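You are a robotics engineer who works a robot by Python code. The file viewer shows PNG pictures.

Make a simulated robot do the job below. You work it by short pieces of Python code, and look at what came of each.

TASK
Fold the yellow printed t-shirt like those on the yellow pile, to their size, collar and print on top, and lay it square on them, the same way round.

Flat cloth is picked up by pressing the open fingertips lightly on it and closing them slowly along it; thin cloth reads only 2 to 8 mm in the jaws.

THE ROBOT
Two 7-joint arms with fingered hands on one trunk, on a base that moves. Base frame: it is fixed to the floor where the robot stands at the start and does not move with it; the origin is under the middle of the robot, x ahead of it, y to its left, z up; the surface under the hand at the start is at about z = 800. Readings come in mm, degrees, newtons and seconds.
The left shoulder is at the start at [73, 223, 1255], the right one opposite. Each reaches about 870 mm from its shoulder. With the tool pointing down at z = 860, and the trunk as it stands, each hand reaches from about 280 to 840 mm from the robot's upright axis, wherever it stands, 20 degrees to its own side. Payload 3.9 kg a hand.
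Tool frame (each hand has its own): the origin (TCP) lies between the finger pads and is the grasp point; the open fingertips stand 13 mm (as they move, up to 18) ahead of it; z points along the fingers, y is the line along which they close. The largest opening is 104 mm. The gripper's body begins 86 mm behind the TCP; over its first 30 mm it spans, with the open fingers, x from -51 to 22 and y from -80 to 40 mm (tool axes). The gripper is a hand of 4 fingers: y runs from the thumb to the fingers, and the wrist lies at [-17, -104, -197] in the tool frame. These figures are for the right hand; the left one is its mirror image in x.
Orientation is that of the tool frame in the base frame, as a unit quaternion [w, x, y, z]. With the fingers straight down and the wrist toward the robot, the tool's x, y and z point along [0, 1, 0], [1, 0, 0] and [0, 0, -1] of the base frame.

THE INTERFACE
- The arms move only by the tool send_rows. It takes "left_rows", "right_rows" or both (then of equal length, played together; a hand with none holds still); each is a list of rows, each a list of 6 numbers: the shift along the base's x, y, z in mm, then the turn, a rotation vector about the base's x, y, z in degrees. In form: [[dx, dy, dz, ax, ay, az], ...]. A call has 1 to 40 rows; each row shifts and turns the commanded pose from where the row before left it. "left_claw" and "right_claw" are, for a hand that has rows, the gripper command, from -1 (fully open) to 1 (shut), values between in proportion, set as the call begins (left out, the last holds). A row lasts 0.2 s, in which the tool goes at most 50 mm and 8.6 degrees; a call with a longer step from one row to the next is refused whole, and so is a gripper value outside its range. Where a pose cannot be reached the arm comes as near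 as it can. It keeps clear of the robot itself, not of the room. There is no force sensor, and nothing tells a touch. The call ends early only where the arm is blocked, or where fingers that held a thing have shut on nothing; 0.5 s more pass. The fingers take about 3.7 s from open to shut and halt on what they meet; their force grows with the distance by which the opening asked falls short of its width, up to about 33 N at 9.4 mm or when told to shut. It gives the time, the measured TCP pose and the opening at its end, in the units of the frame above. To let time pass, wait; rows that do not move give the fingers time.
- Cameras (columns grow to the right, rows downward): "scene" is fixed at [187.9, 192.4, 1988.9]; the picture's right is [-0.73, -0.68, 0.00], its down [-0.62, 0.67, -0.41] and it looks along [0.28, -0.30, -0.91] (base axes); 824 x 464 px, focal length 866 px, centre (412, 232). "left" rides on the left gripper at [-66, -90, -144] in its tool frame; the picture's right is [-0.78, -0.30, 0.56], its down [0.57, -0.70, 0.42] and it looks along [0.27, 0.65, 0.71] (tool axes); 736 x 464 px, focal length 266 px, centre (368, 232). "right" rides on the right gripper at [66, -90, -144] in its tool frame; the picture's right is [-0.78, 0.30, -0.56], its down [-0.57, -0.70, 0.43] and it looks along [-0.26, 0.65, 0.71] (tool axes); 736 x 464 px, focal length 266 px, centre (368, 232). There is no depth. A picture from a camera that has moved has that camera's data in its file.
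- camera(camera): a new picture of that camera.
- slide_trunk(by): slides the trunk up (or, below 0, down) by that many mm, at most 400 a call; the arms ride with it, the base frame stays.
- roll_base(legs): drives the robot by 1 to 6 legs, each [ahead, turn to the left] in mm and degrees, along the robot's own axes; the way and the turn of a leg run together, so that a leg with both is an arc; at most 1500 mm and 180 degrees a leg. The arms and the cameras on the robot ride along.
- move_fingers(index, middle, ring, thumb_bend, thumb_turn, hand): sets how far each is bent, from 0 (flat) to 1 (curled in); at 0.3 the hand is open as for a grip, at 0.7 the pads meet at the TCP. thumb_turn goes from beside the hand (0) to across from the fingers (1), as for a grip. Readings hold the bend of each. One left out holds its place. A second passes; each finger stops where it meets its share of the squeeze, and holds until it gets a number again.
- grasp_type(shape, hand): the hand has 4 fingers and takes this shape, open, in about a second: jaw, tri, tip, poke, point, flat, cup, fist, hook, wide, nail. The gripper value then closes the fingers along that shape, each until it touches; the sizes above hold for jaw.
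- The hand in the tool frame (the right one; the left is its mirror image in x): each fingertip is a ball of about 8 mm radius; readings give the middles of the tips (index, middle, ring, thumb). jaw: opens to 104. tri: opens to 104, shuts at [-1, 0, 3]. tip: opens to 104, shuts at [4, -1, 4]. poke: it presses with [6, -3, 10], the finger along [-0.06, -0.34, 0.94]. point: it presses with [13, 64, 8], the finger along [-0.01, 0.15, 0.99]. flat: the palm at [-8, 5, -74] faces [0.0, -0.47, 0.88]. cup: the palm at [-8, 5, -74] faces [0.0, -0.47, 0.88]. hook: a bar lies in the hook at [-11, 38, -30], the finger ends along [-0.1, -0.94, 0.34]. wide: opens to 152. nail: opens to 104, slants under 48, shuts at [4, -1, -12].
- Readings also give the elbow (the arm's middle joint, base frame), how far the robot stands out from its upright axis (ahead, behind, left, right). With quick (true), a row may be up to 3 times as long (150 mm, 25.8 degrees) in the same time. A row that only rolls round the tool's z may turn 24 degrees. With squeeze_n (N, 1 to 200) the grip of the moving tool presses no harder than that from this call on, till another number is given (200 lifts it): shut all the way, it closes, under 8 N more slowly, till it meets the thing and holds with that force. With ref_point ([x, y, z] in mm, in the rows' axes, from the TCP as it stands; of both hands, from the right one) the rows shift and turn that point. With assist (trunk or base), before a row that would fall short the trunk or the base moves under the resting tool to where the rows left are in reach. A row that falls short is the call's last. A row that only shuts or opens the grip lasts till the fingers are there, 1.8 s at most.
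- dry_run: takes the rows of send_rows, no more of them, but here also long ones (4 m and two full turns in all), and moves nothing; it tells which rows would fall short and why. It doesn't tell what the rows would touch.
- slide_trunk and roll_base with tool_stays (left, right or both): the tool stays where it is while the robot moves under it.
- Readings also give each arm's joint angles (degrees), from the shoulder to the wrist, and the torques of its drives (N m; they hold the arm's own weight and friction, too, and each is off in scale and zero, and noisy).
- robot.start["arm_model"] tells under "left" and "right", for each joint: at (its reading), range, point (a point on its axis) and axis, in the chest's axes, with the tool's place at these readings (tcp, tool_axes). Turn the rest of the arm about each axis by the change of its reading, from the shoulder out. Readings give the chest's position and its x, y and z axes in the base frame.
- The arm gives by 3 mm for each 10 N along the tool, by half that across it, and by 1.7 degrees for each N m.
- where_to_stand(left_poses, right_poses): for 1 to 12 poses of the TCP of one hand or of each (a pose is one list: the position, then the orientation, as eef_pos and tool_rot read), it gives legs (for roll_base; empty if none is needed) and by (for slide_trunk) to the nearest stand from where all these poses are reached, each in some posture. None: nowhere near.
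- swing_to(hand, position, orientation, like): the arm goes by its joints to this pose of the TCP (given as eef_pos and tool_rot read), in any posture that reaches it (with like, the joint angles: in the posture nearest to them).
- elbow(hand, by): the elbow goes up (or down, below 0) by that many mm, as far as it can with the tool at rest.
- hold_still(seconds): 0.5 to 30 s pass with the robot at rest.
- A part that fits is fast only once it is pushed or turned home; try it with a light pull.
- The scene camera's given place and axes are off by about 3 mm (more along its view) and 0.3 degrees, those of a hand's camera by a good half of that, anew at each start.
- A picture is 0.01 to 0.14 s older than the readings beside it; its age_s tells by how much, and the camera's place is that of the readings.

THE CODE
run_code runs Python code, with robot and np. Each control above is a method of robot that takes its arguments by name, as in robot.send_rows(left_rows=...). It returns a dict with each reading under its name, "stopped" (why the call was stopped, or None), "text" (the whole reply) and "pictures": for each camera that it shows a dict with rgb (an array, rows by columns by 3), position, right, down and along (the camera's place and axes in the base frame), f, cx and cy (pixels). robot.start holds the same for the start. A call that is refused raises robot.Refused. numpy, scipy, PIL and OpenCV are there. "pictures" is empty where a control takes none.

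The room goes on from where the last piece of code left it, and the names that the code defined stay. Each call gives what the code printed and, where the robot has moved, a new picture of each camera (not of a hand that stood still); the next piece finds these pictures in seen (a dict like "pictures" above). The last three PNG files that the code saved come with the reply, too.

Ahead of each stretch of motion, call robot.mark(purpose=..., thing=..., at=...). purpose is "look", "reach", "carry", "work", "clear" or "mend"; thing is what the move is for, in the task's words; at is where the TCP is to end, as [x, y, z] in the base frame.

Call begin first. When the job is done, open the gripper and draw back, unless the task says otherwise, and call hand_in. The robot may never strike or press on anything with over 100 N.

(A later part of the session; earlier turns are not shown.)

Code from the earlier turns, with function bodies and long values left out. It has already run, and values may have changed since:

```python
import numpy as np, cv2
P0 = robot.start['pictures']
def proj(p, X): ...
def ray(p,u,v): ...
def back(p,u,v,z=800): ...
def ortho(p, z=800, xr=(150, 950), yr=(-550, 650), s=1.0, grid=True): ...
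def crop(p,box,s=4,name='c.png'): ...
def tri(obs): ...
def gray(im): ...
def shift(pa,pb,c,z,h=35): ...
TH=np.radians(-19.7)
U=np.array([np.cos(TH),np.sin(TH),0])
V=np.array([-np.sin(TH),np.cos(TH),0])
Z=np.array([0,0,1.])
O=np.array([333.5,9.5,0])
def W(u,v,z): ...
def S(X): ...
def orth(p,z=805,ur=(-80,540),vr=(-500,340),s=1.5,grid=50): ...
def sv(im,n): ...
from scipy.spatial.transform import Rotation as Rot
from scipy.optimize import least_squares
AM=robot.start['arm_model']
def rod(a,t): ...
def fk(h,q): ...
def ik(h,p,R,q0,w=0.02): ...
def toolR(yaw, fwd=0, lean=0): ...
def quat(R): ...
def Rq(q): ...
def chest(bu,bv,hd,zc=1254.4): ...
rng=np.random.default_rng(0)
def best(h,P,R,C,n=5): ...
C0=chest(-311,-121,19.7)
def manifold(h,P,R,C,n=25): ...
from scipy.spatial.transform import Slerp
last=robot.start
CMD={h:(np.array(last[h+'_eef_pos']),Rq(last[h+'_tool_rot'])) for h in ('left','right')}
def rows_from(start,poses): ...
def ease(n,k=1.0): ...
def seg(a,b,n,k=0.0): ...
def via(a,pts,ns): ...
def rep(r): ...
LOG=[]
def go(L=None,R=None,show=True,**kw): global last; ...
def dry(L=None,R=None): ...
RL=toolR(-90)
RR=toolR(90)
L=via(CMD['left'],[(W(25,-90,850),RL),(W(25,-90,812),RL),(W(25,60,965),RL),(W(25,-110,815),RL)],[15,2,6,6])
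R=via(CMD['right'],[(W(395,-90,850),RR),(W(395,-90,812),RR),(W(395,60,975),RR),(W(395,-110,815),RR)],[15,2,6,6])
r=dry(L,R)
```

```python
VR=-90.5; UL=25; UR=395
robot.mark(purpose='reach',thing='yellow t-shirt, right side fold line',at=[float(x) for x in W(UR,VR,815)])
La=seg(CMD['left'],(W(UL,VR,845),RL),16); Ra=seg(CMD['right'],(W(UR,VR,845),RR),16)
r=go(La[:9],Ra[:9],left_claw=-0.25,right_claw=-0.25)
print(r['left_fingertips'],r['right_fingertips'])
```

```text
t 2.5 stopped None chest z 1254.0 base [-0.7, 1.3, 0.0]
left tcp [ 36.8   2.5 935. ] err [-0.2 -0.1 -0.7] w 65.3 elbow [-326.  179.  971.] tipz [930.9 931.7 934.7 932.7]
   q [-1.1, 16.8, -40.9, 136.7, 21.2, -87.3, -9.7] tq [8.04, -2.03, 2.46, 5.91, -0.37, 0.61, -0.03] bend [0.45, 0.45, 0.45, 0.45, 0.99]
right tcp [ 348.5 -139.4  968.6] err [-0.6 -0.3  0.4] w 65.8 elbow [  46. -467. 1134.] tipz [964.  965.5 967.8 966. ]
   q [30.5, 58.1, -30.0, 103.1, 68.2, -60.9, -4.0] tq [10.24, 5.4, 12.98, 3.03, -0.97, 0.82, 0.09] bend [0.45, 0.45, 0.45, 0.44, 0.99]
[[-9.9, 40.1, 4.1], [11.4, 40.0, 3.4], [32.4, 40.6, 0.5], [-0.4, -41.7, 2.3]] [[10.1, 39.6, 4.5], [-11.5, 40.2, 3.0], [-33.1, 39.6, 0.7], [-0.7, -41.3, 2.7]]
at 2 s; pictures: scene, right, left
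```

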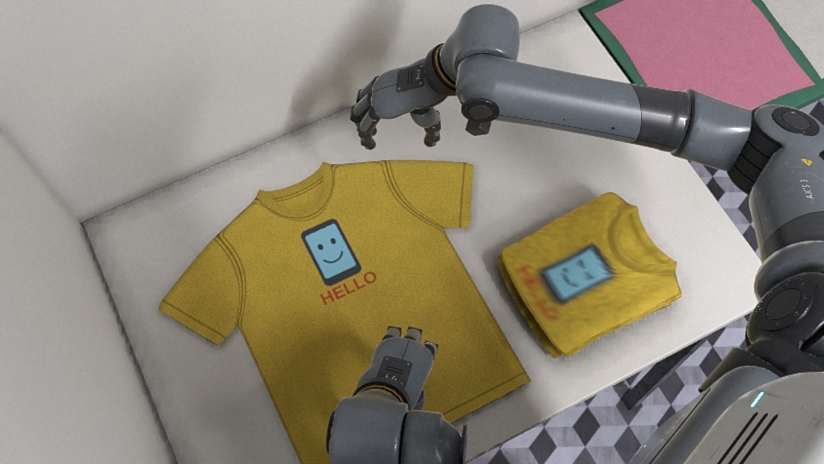

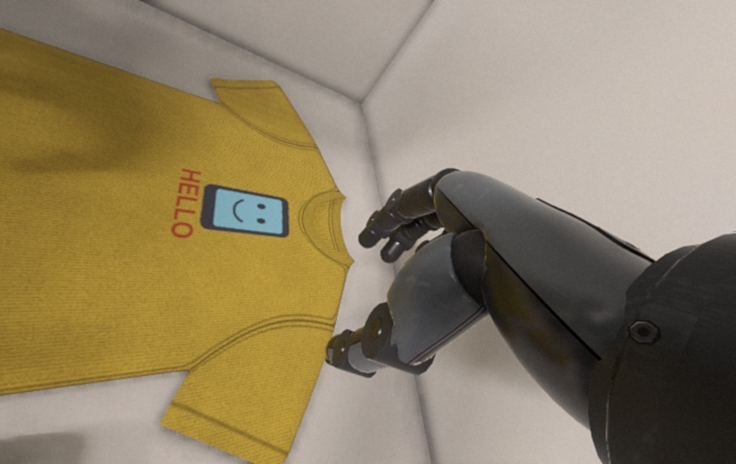

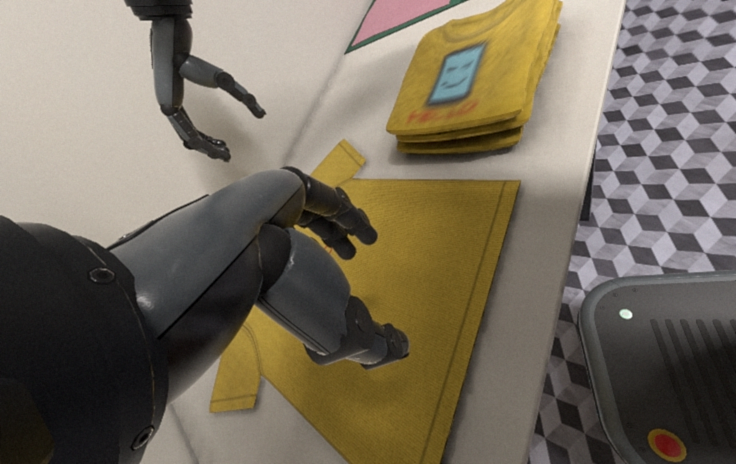

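```python
P1=dict(seen)
La=seg(CMD['left'],(W(UL,VR,832),RL),8); Ra=seg(CMD['right'],(W(UR,VR,832),RR),8)
r=go(La,Ra,left_claw=0.12,right_claw=0.12)
print(r['left_fingertips'],r['right_fingertips'])
```

```text
t 4.7 stopped None chest z 1254.9 base [-0.7, 1.3, 0.0]
left tcp [ 24.2 -89.9 831.8] err [-0.8  0.6 -0.2] w 45.1 elbow [-258.  193.  982.] tipz [828.  828.  831.6 828.7]
   q [12.7, 16.3, -51.9, 113.7, 47.9, -81.6, -46.6] tq [10.49, -2.84, 4.13, 6.15, -0.14, 0.44, -0.03] bend [0.52, 0.53, 0.52, 0.53, 1.0]
right tcp [394.1 -90.6 832.6] err [-0.9 -0.1  0.6] w 45.5 elbow [  95. -326. 1118.] tipz [828.9 828.9 833.3 829.6]
   q [48.6, 33.0, -37.8, 50.9, 86.8, -64.2, -64.1] tq [13.64, 4.41, 8.06, 3.63, -0.27, 0.4, 0.09] bend [0.53, 0.52, 0.52, 0.52, 1.0]
[[-10.1, 31.5, 3.8], [11.1, 31.0, 3.8], [32.2, 31.3, 0.3], [-0.4, -30.5, 3.1]] [[10.3, 30.1, 3.8], [-11.5, 30.8, 3.8], [-31.4, 30.9, -0.7], [0.0, -30.7, 2.9]]
at 5 s; pictures: scene, right, left
```

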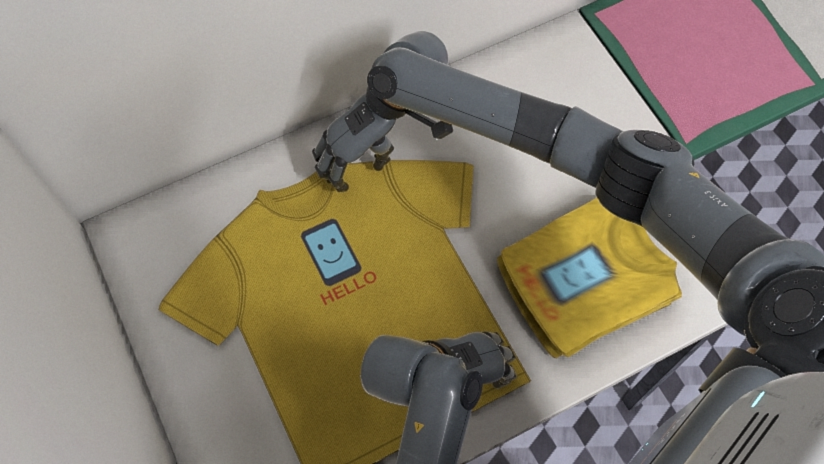

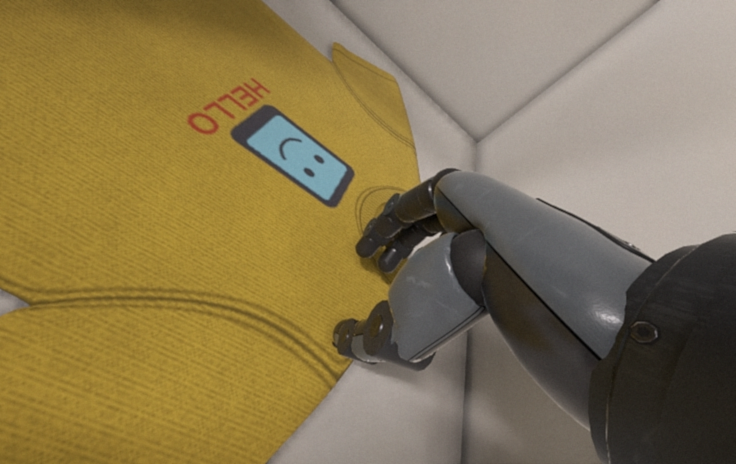

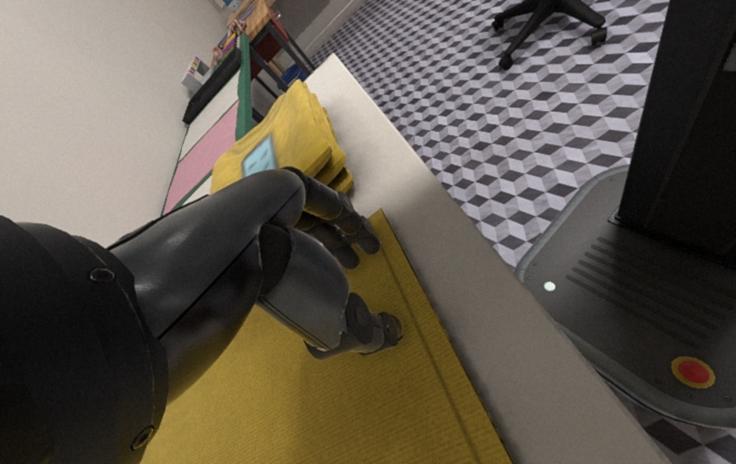

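```python
P2=dict(seen)
sv(orth(P2['right'],805,(180,480),(-280,120),3),'a.png')
sv(orth(P2['left'],805,(-80,200),(-260,140),3),'b.png')
sv(orth(P1['left'],845,(-60,240),(-480,-120),3),'c.png')
for name,c in dict(phone=W(300,0,0),hello=W(240,0,0),pit=W(262,-160,0)).items():
    obs=[(P2['right'],proj(P2['right'],[c[0],c[1],805])[0])]
    for p in (P1['right'],P0['right']):
        cc,s=shift(P2['right'],p,c[:2],805,25)
        obs.append((p,proj(p,[*cc,805])[0]))
    X,e=tri(obs); print(name,S(X),e)
```

```text
phone [299.9  -2.1 806.4] [array([-0.6,  0.1]), array([-0.3, -0.2]), array([ 0.4, -0.3])]
hello [240.2  -1.7 805.8] [array([-0.9,  0.2]), array([-0.3, -0.2]), array([ 0.5, -0.5])]
pit [ 268.6 -149.3  821. ] [array([ 32.3, -23.5]), array([-2.8,  6.2]), array([3.8, 3.7])]
at 5 s; pictures: a.png, b.png, c.png
```

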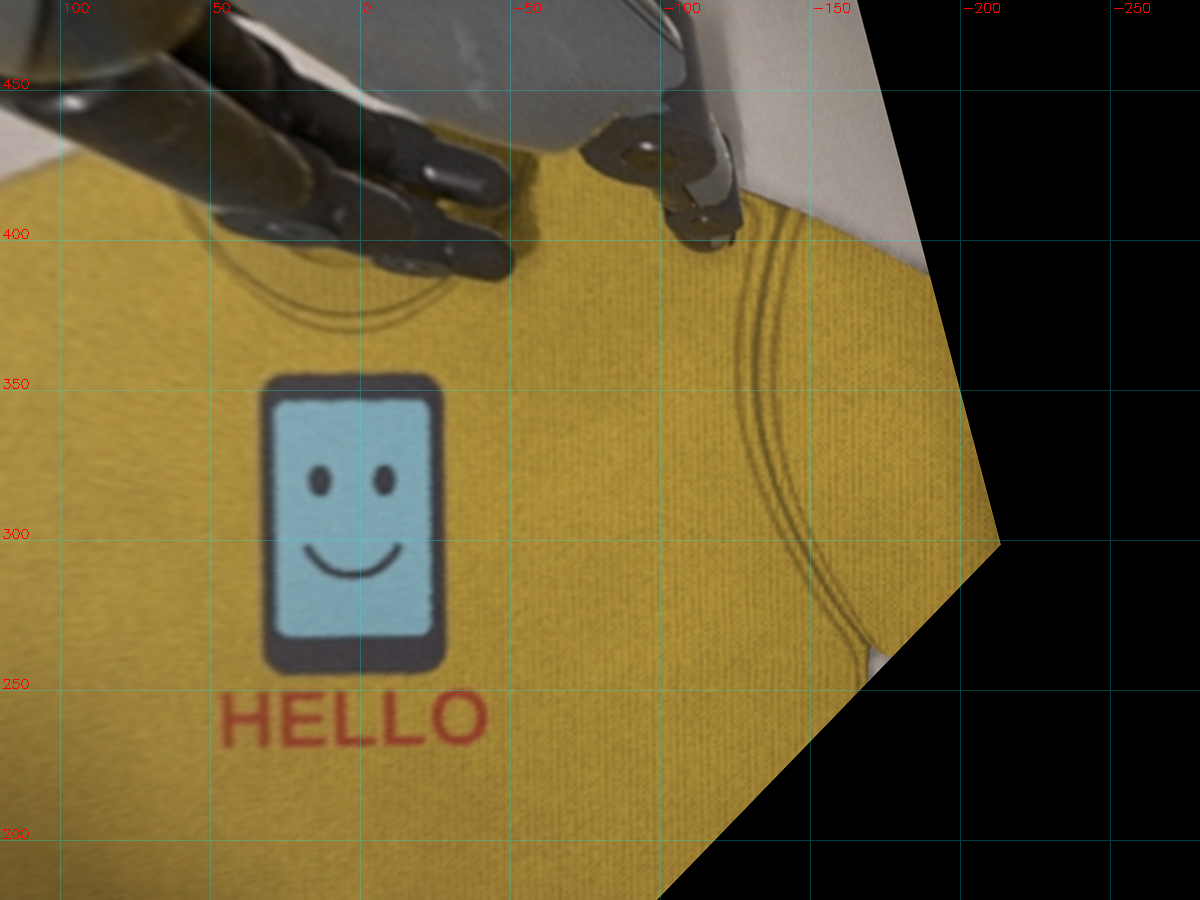

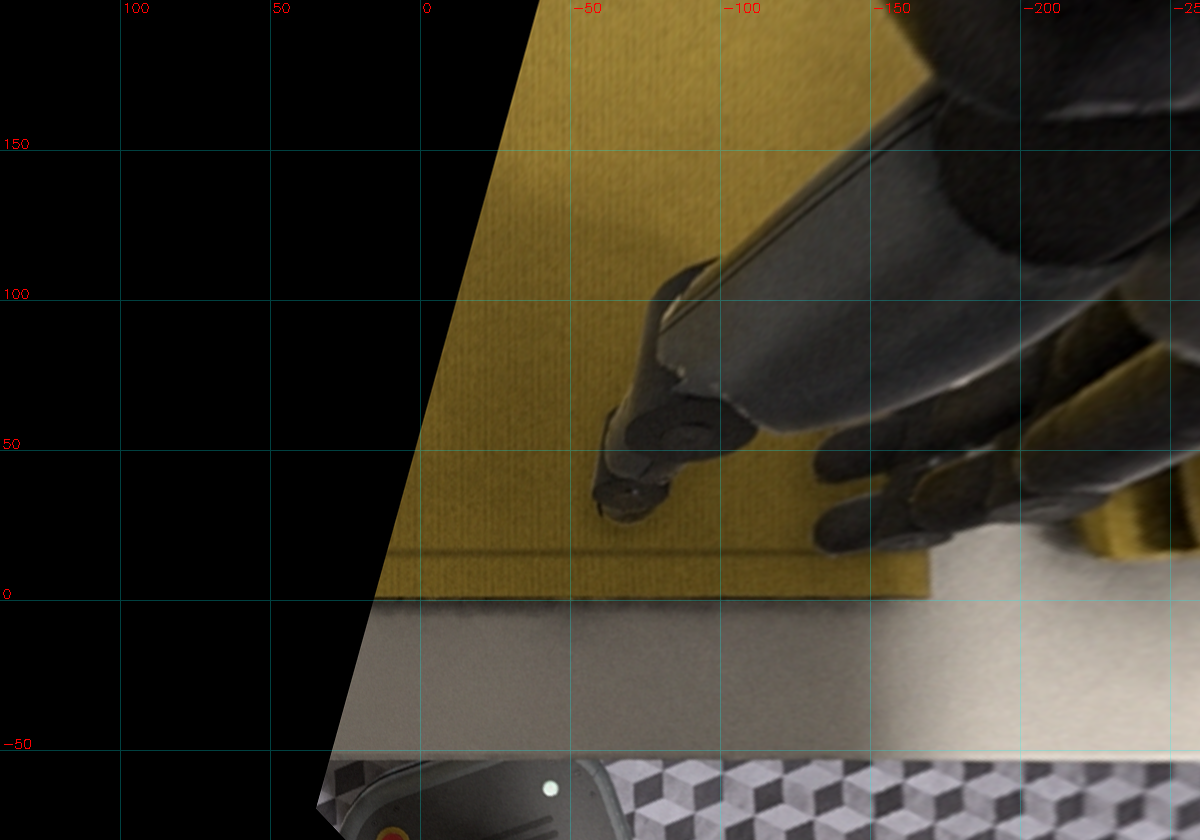

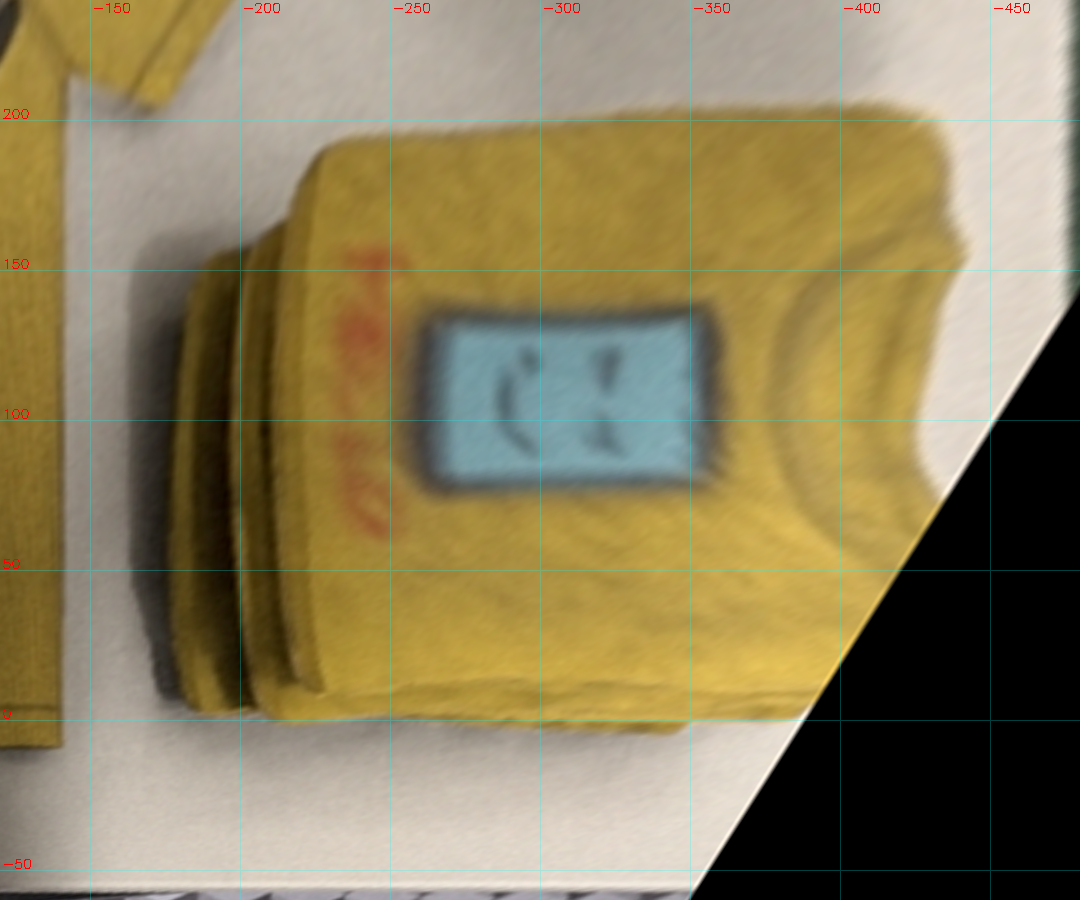

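```python
VR=-93.5; UR=398
r=go(seg(CMD['left'],(W(UL,VR,814),RL),4,0.6),seg(CMD['right'],(W(UR,VR,814),RR),4,0.6))
print(r['left_fingertips'],r['right_fingertips'])
```

```text
t 5.8 stopped None chest z 1254.8 base [-0.7, 1.3, 0.0]
left tcp [ 24.6 -92.8 815.5] err [-0.4  0.7  1.5] w 45.1 elbow [-259.  190.  981.] tipz [811.4 811.4 815.4 812.7]
   q [12.4, 15.9, -52.9, 111.1, 47.3, -79.1, -47.9] tq [8.31, -2.2, 2.46, 4.5, -0.08, 0.12, -0.1] bend [0.53, 0.53, 0.52, 0.53, 1.0]
right tcp [397. -93. 817.] err [-1.   0.5  3. ] w 45.8 elbow [  97. -309. 1119.] tipz [813.4 813.4 817.9 813.5]
   q [50.4, 30.1, -37.4, 43.4, 87.7, -63.9, -69.5] tq [12.07, 3.83, 6.15, 3.06, -0.36, 0.22, 0.05] bend [0.53, 0.53, 0.52, 0.52, 1.0]
[[-9.9, 29.6, 4.2], [11.0, 30.2, 4.2], [32.2, 31.3, 0.3], [0.7, -32.3, 2.7]] [[10.3, 30.1, 3.8], [-11.5, 30.8, 3.8], [-31.4, 30.9, -0.7], [-0.5, -31.8, 3.3]]
at 6 s; pictures: scene, right, left
```

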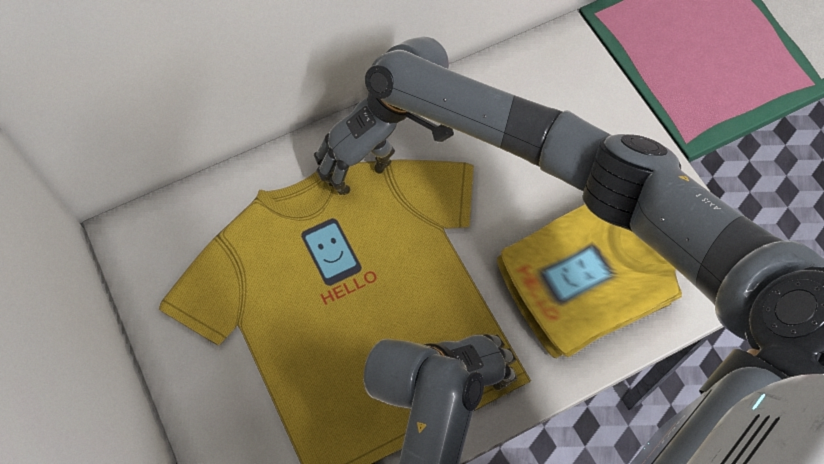

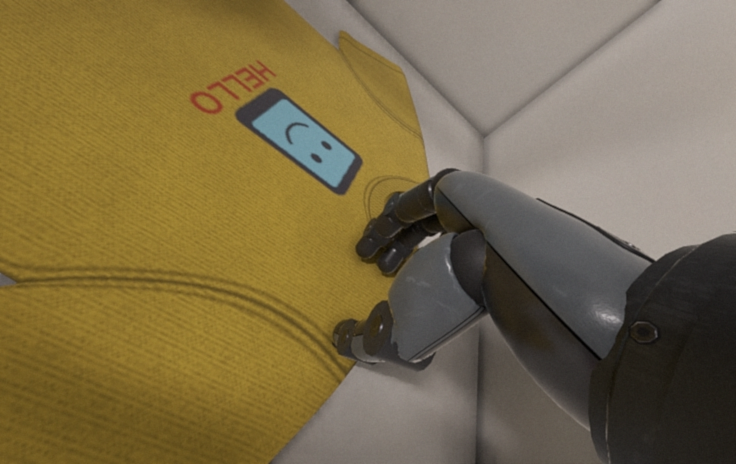

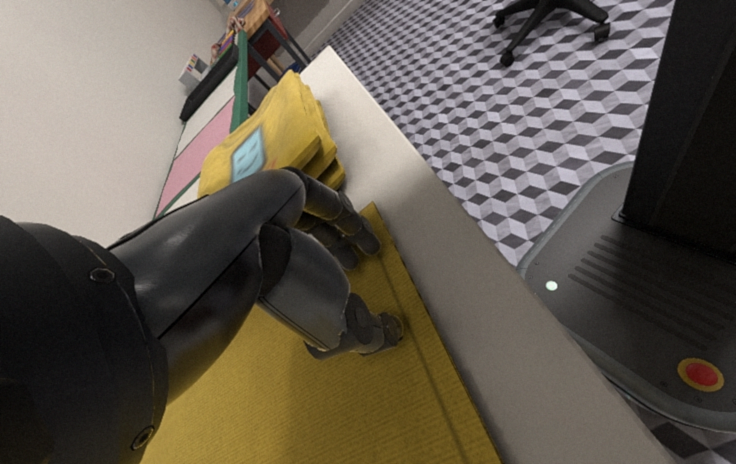

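```python
robot.mark(purpose='work',thing='yellow t-shirt, pinch right side fold line',at=[float(x) for x in W(UR,VR,814)])
r=go(seg(CMD['left'],(W(UL,VR,813),RL),11),seg(CMD['right'],(W(UR,VR,814),RR),11),left_claw=1,right_claw=1)
print(r['left_fingertips'],r['right_fingertips'])
```

```text
t 10.4 stopped None chest z 1254.7 base [-0.7, 1.3, 0.0]
left tcp [ 24.6 -93.1 815.9] err [-0.4  0.4  2.9] w 0.0 elbow [-259.  190.  981.] tipz [811.3 811.8 815.5 812.9]
   q [12.4, 15.9, -53.0, 111.2, 47.3, -79.1, -47.9] tq [8.37, -1.5, 2.52, 3.57, -0.24, 0.01, -0.09] bend [0.69, 0.71, 0.72, 0.7, 1.0]
right tcp [397.3 -93.4 817.4] err [-0.7  0.1  3.4] w 0.0 elbow [  98. -309. 1120.] tipz [811.8 813.2 817.9 813.1]
   q [50.5, 30.1, -37.5, 43.3, 87.6, -63.9, -69.4] tq [12.06, 3.69, 5.9, 2.79, -0.4, 0.34, 0.0] bend [0.68, 0.7, 0.72, 0.7, 1.0]
[[-7.4, 3.1, 4.6], [11.2, 2.8, 4.2], [29.4, 0.0, 0.5], [2.5, -10.8, 3.0]] [[6.7, 4.9, 5.6], [-10.4, 6.1, 4.2], [-28.9, -0.2, -0.5], [-0.1, -10.6, 4.3]]
at 10 s; pictures: scene, right, left
```

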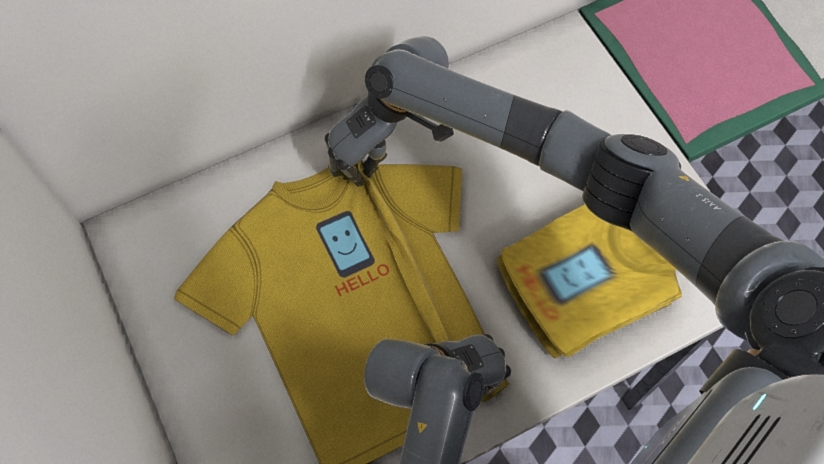

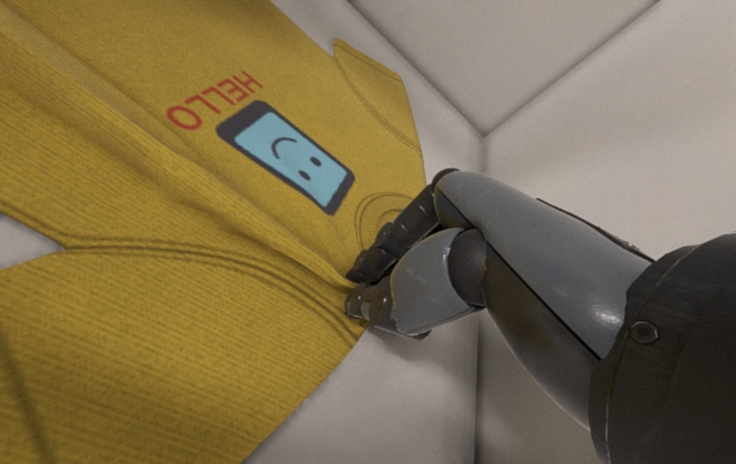

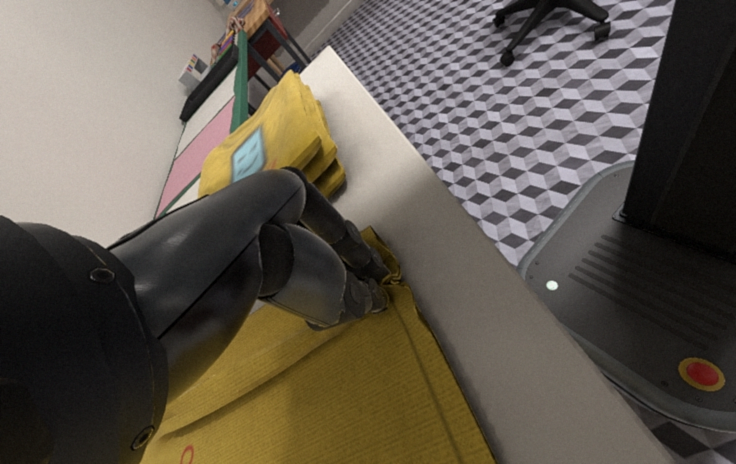

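```python
robot.mark(purpose='work',thing='yellow t-shirt, lift right side fold line',at=[float(x) for x in W(UR,55,968)])
La=via(CMD['left'],[(W(UL,-88,835),RL),(W(UL-1,-10,915),RL)],[2,6]); Ra=via(CMD['right'],[(W(UR,-88,835),RR),(W(UR+1,-10,915),RR)],[2,6])
r=go(La,Ra)
```

```text
t 13.1 stopped stopped in row 7 (left hand): the arm was blocked; the commanded pose is now the measured one chest z 1255.1 base [-0.5, 1.3, -0.1]
left tcp [ 25.5 -46.9 886.8] err [  1.5 -36.9 -28.2] w 0.0 elbow [-264.  200.  983.] tipz [882.2 882.7 886.6 883.6]
   q [11.1, 17.2, -42.5, 122.3, 52.0, -92.0, -47.3] tq [11.16, -2.28, 3.39, 5.88, -0.04, 0.36, -0.02] bend [0.69, 0.71, 0.72, 0.7, 1.0]
right tcp [397.  -41.2 883.8] err [ -2.  -31.2 -31.2] w 0.0 elbow [ 105. -306. 1133.] tipz [878.2 879.6 884.2 879.5]
   q [53.3, 30.9, -38.0, 53.4, 84.0, -66.6, -56.6] tq [13.82, 3.99, 8.95, 3.69, -0.42, 0.37, 0.07] bend [0.68, 0.7, 0.72, 0.7, 1.0]
at 13 s; pictures: scene, right, left
```

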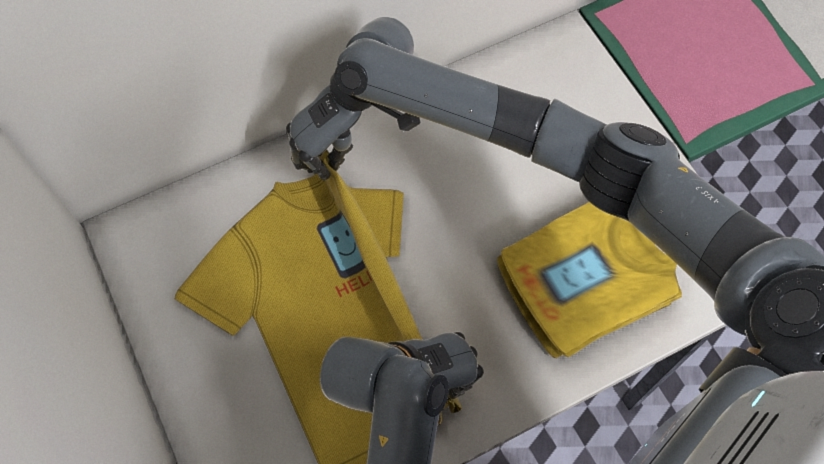

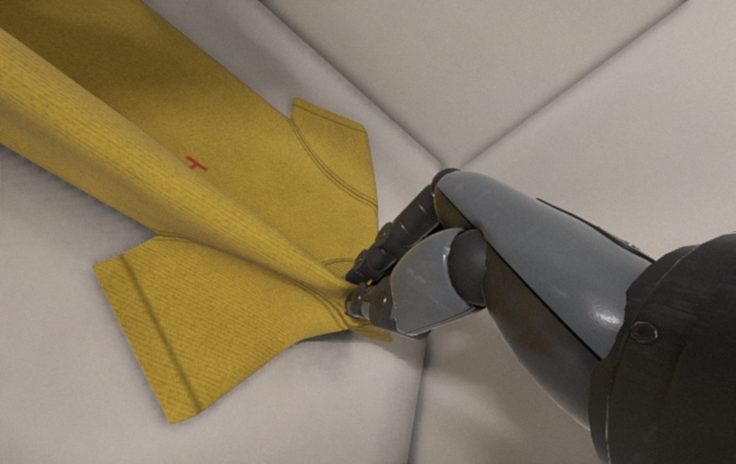

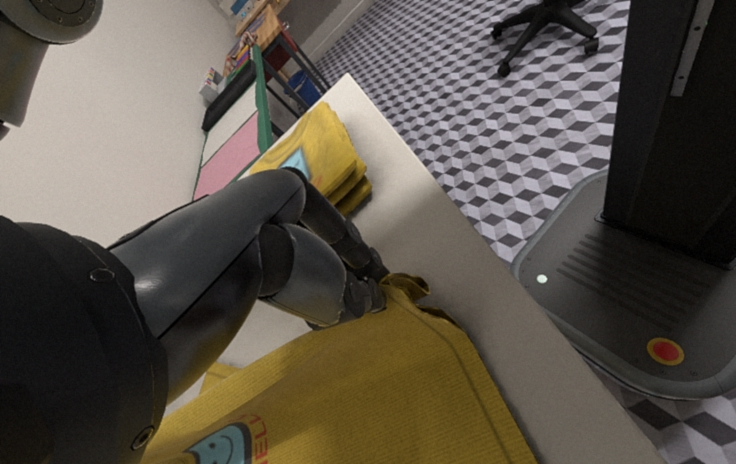

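```python
print(r['text'])
P3=dict(seen)
def overlay(p,lines,s=2):
    im=np.ascontiguousarray(cv2.resize(p['rgb'],None,fx=s,fy=s,interpolation=cv2.INTER_CUBIC))
    for (a,b),col in lines:
        pts=np.linspace(W(*a),W(*b),200); uv,z=proj(p,pts)
        for k in range(0,199,2):
            if z[k]>20 and np.abs(uv[k]).max()<3000: cv2.circle(im,tuple(int(t) for t in uv[k]*s),1,col,-1)
    return im
lines=[(((-600,315,0),(515,315,0)),(255,0,0)),(((-600,315,802),(515,315,802)),(0,255,0)),(((-55,315,802),(-55,-560,802)),(0,0,255)),(((-600,250,0),(515,250,0)),(255,0,255))]
sv(overlay(P0['left'],lines),'a.png'); sv(overlay(P1['left'],lines),'b.png'); sv(overlay(P1['right'],lines),'c.png')
for rr in LOG:
    q=rr['left_joint angles']; x,Rr,pts,ax=fk('left',q); c=np.array(rr['chest position'])
    print(np.round(S(pts+c)).tolist(), 'axis4',np.round(S(O+ax[3]),2).tolist())
```

```text
time_s: 13.1
left_eef_pos: [341.7, -43.2, 886.8]
left_tool_rot: [0.004, 0.985, -0.175, 0.004]
left_gripper_width: 0.0
left_shape: jaw
left_bend: [0.69, 0.71, 0.72, 0.7, 1.0]
left_fingertips: [[-7.4, 3.1, 4.6], [11.2, 2.8, 4.2], [29.4, 0.0, 0.5], [1.5, -9.2, 3.2]]
left_joint angles: [11.1, 17.2, -42.5, 122.3, 52.0, -92.0, -47.3]
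left_joint torques: [11.16, -2.28, 3.39, 5.88, -0.04, 0.36, -0.02]
left_elbow: [152.1, 286.9, 983.1]
right_eef_pos: [693.4, -163.1, 883.8]
right_tool_rot: [-0.001, 0.17, 0.985, 0.002]
right_gripper_width: 0.0
right_shape: jaw
right_bend: [0.68, 0.7, 0.72, 0.7, 1.0]
right_fingertips: [[6.7, 4.9, 5.6], [-10.4, 6.1, 4.2], [-28.9, -0.2, -0.5], [-0.1, -10.6, 4.3]]
right_joint angles: [53.3, 30.9, -38.0, 53.4, 84.0, -66.6, -56.6]
right_joint torques: [13.82, 3.99, 8.95, 3.69, -0.42, 0.37, 0.07]
right_elbow: [329.1, -313.9, 1132.9]
left joints allow a turn about the tool's z of: [180.0, -100.0]
right joints allow a turn about the tool's z of: [160.0, -10.0]
trunk travel left (down, up): [-708.0, 232.0]
robot x, y, heading: [-0.5, 1.3, -0.1]
stands out: [750.0, 240.0, 360.0, 390.0]
chest position: [-0.2, 0.5, 1255.1]
chest axes: [[1.0, -0.0013, 0.0004], [0.0013, 1.0, -0.0003], [-0.0004, 0.0003, 1.0]]
stopped in row 7 (left hand): the arm was blocked; the commanded pose is now the measured one
[[-297.0, 47.0, 1254.0], [-321.0, 112.0, 1254.0], [-331.0, 135.0, 1171.0], [-327.0, 179.0, 971.0], [-231.0, 131.0, 1008.0], [-31.0, 84.0, 1131.0], [-6.0, 62.0, 1087.0]] axis4 [-0.37, -0.91, -0.21]
[[-297.0, 47.0, 1255.0], [-317.0, 113.0, 1255.0], [-306.0, 142.0, 1174.0], [-258.0, 193.0, 982.0], [-167.0, 126.0, 987.0], [41.0, 15.0, 1028.0], [41.0, -18.0, 984.0]] axis4 [-0.54, -0.77, -0.34]
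[[-298.0, 47.0, 1255.0], [-318.0, 114.0, 1255.0], [-308.0, 142.0, 1174.0], [-261.0, 191.0, 981.0], [-169.0, 124.0, 981.0], [41.0, 12.0, 1011.0], [41.0, -21.0, 967.0]] axis4 [-0.56, -0.76, -0.33]
[[-299.0, 47.0, 1255.0], [-318.0, 114.0, 1255.0], [-308.0, 142.0, 1174.0], [-261.0, 190.0, 981.0], [-170.0, 123.0, 981.0], [40.0, 11.0, 1012.0], [40.0, -22.0, 968.0]] axis4 [-0.56, -0.76, -0.33]
[[-297.0, 47.0, 1255.0], [-317.0, 114.0, 1256.0], [-310.0, 143.0, 1174.0], [-266.0, 200.0, 983.0], [-170.0, 145.0, 1007.0], [41.0, 60.0, 1083.0], [41.0, 26.0, 1039.0]] axis4 [-0.4, -0.85, -0.34]
at 13 s; pictures: a.png, b.png, c.png
```

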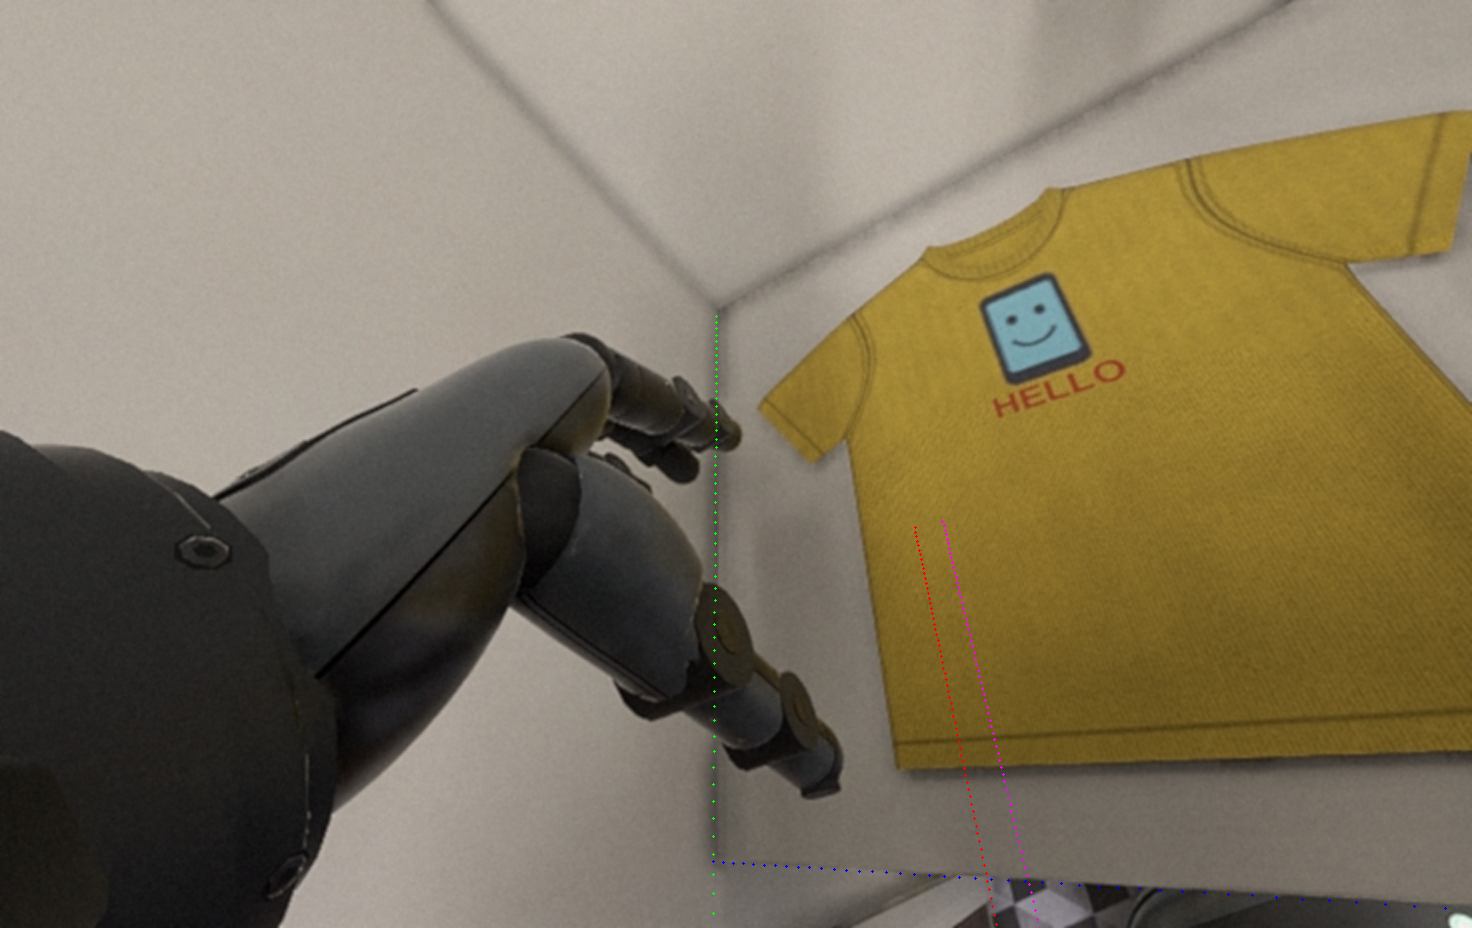

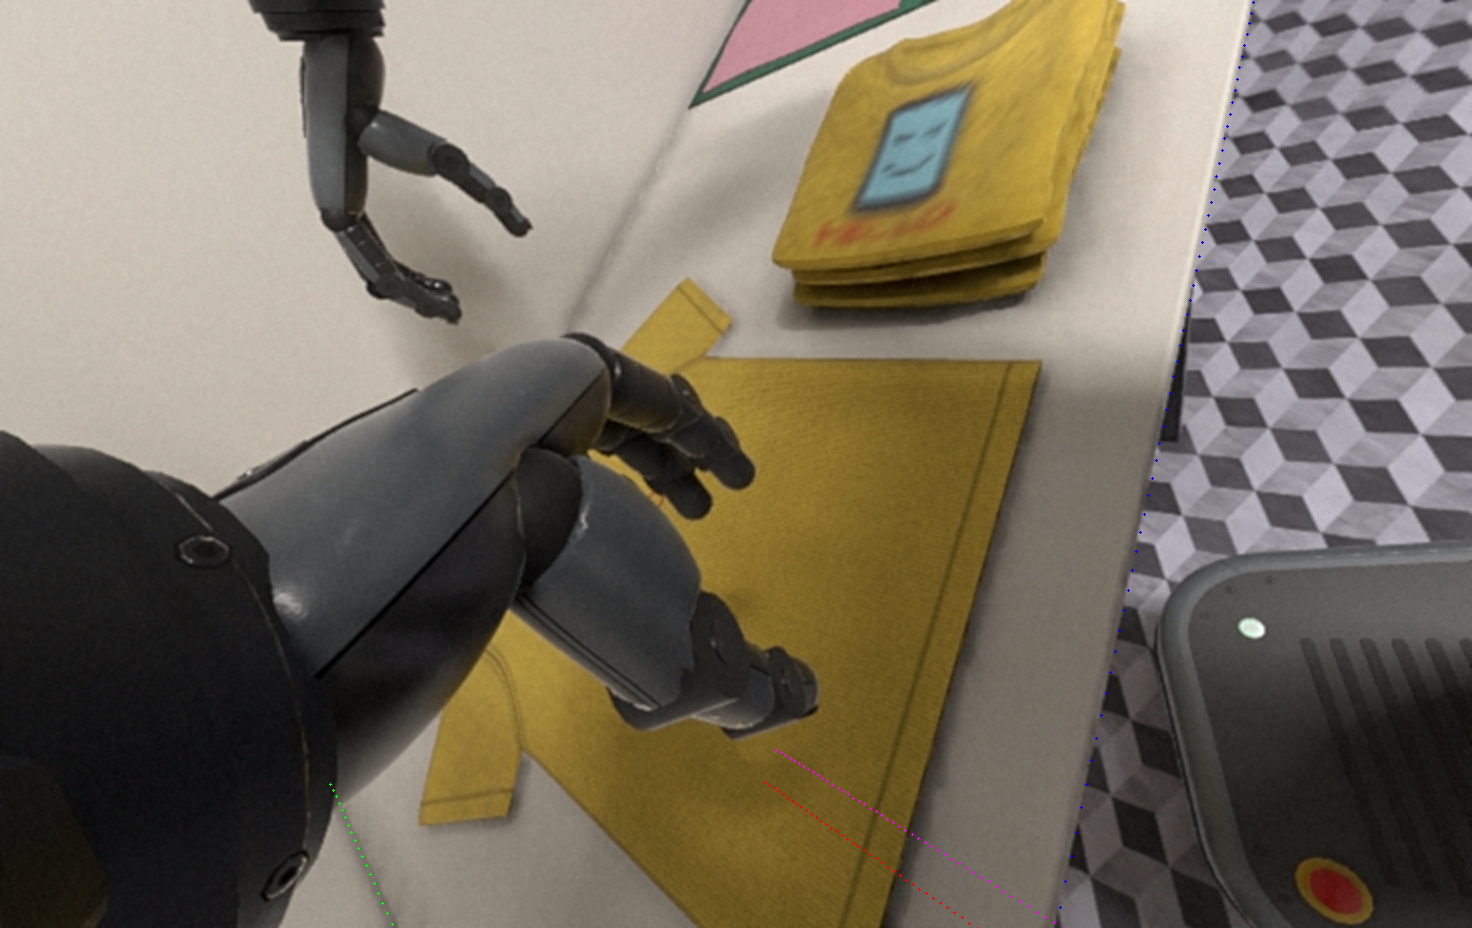

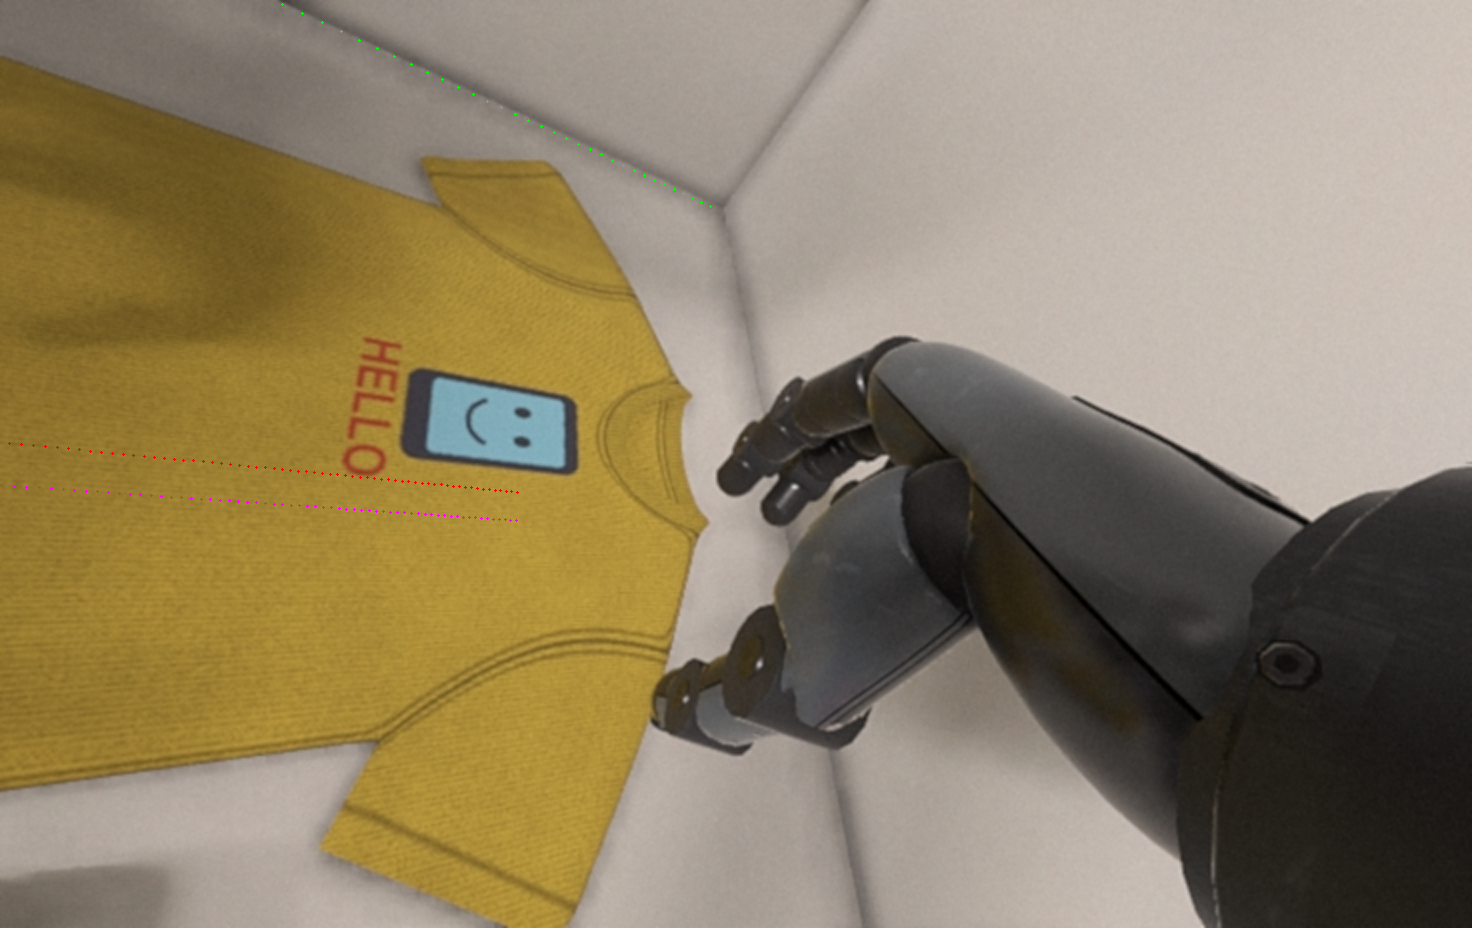

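```python
def resync(r):
    for h in ('left','right'): CMD[h]=(np.array(r[h+'_eef_pos']),Rq(r[h+'_tool_rot']))
resync(last)
p=P0['left']
for uv in [(412,464),(440,452),(472,462),(490,450),(455,464)]:
    d=S(O+ray(p,*uv)); o=S(p['position']); print(uv,[o+d*(vv-o[1])/d[1] for vv in (315,295)])
crop(P0['left'],(340,400,560,464),6,'a.png')
crop(P3['left'],(280,200,560,464),4,'b.png')
crop(P3['scene'],(260,120,520,464),3,'c.png')
for v,z in ((-47,887),(-10,880),(0,900)):
    m=manifold('left',W(22,v,z),RL,C0); print(v,z); print(np.round(m[:4]))
```

```text
(412, 464) [array([-117.9,  315. ,  631.3]), array([-110.2,  295. ,  670.9])]
(440, 452) [array([-118.7,  315. ,  493. ]), array([-111. ,  295. ,  542.3])]
(472, 462) [array([-166.5,  315. ,  280.6]), array([-155.4,  295. ,  344.8])]
(490, 450) [array([-167.2,  315. ,   74.6]), array([-156.1,  295. ,  153.2])]
(455, 464) [array([-151. ,  315. ,  410.8]), array([-141. ,  295. ,  465.8])]
-47 887
[[-290.   89.  966.   -1.   -3.  -35.  120.   34. -107.  -61.]
 [-280.  149.  969.    5.    8.  -39.  122.   44. -100.  -52.]
 [-273.  180.  975.    8.   14.  -41.  122.   49.  -96.  -49.]
 [-265.  177.  976.    9.   12.  -28.  105. -129.   96.  111.]]
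-10 880
[[-294.   79.  967.   -2.   -5.  -29.  120.   33. -111.  -67.]
 [-287.  174.  972.    5.   13.  -35.  122.   49.  -99.  -55.]
 [-287.  175.  972.    5.   13.  -35.  122.   49.  -99.  -55.]
 [-282.  202.  980.    8.   18.  -37.  123.   53.  -95.  -52.]]
0 900
[[-287.  116.  966.    1.    1.  -29.  123.   41. -110.  -61.]
 [-287.  123.  966.    2.    3.  -29.  123.   42. -110.  -60.]
 [-287.  102.  966.    0.   -2.  -28.  123.   39. -112.  -63.]
 [-287.  102.  966.    0.   -2.  -28.  123.   39. -112.  -63.]]
at 13 s; pictures: a.png, b.png, c.png
```

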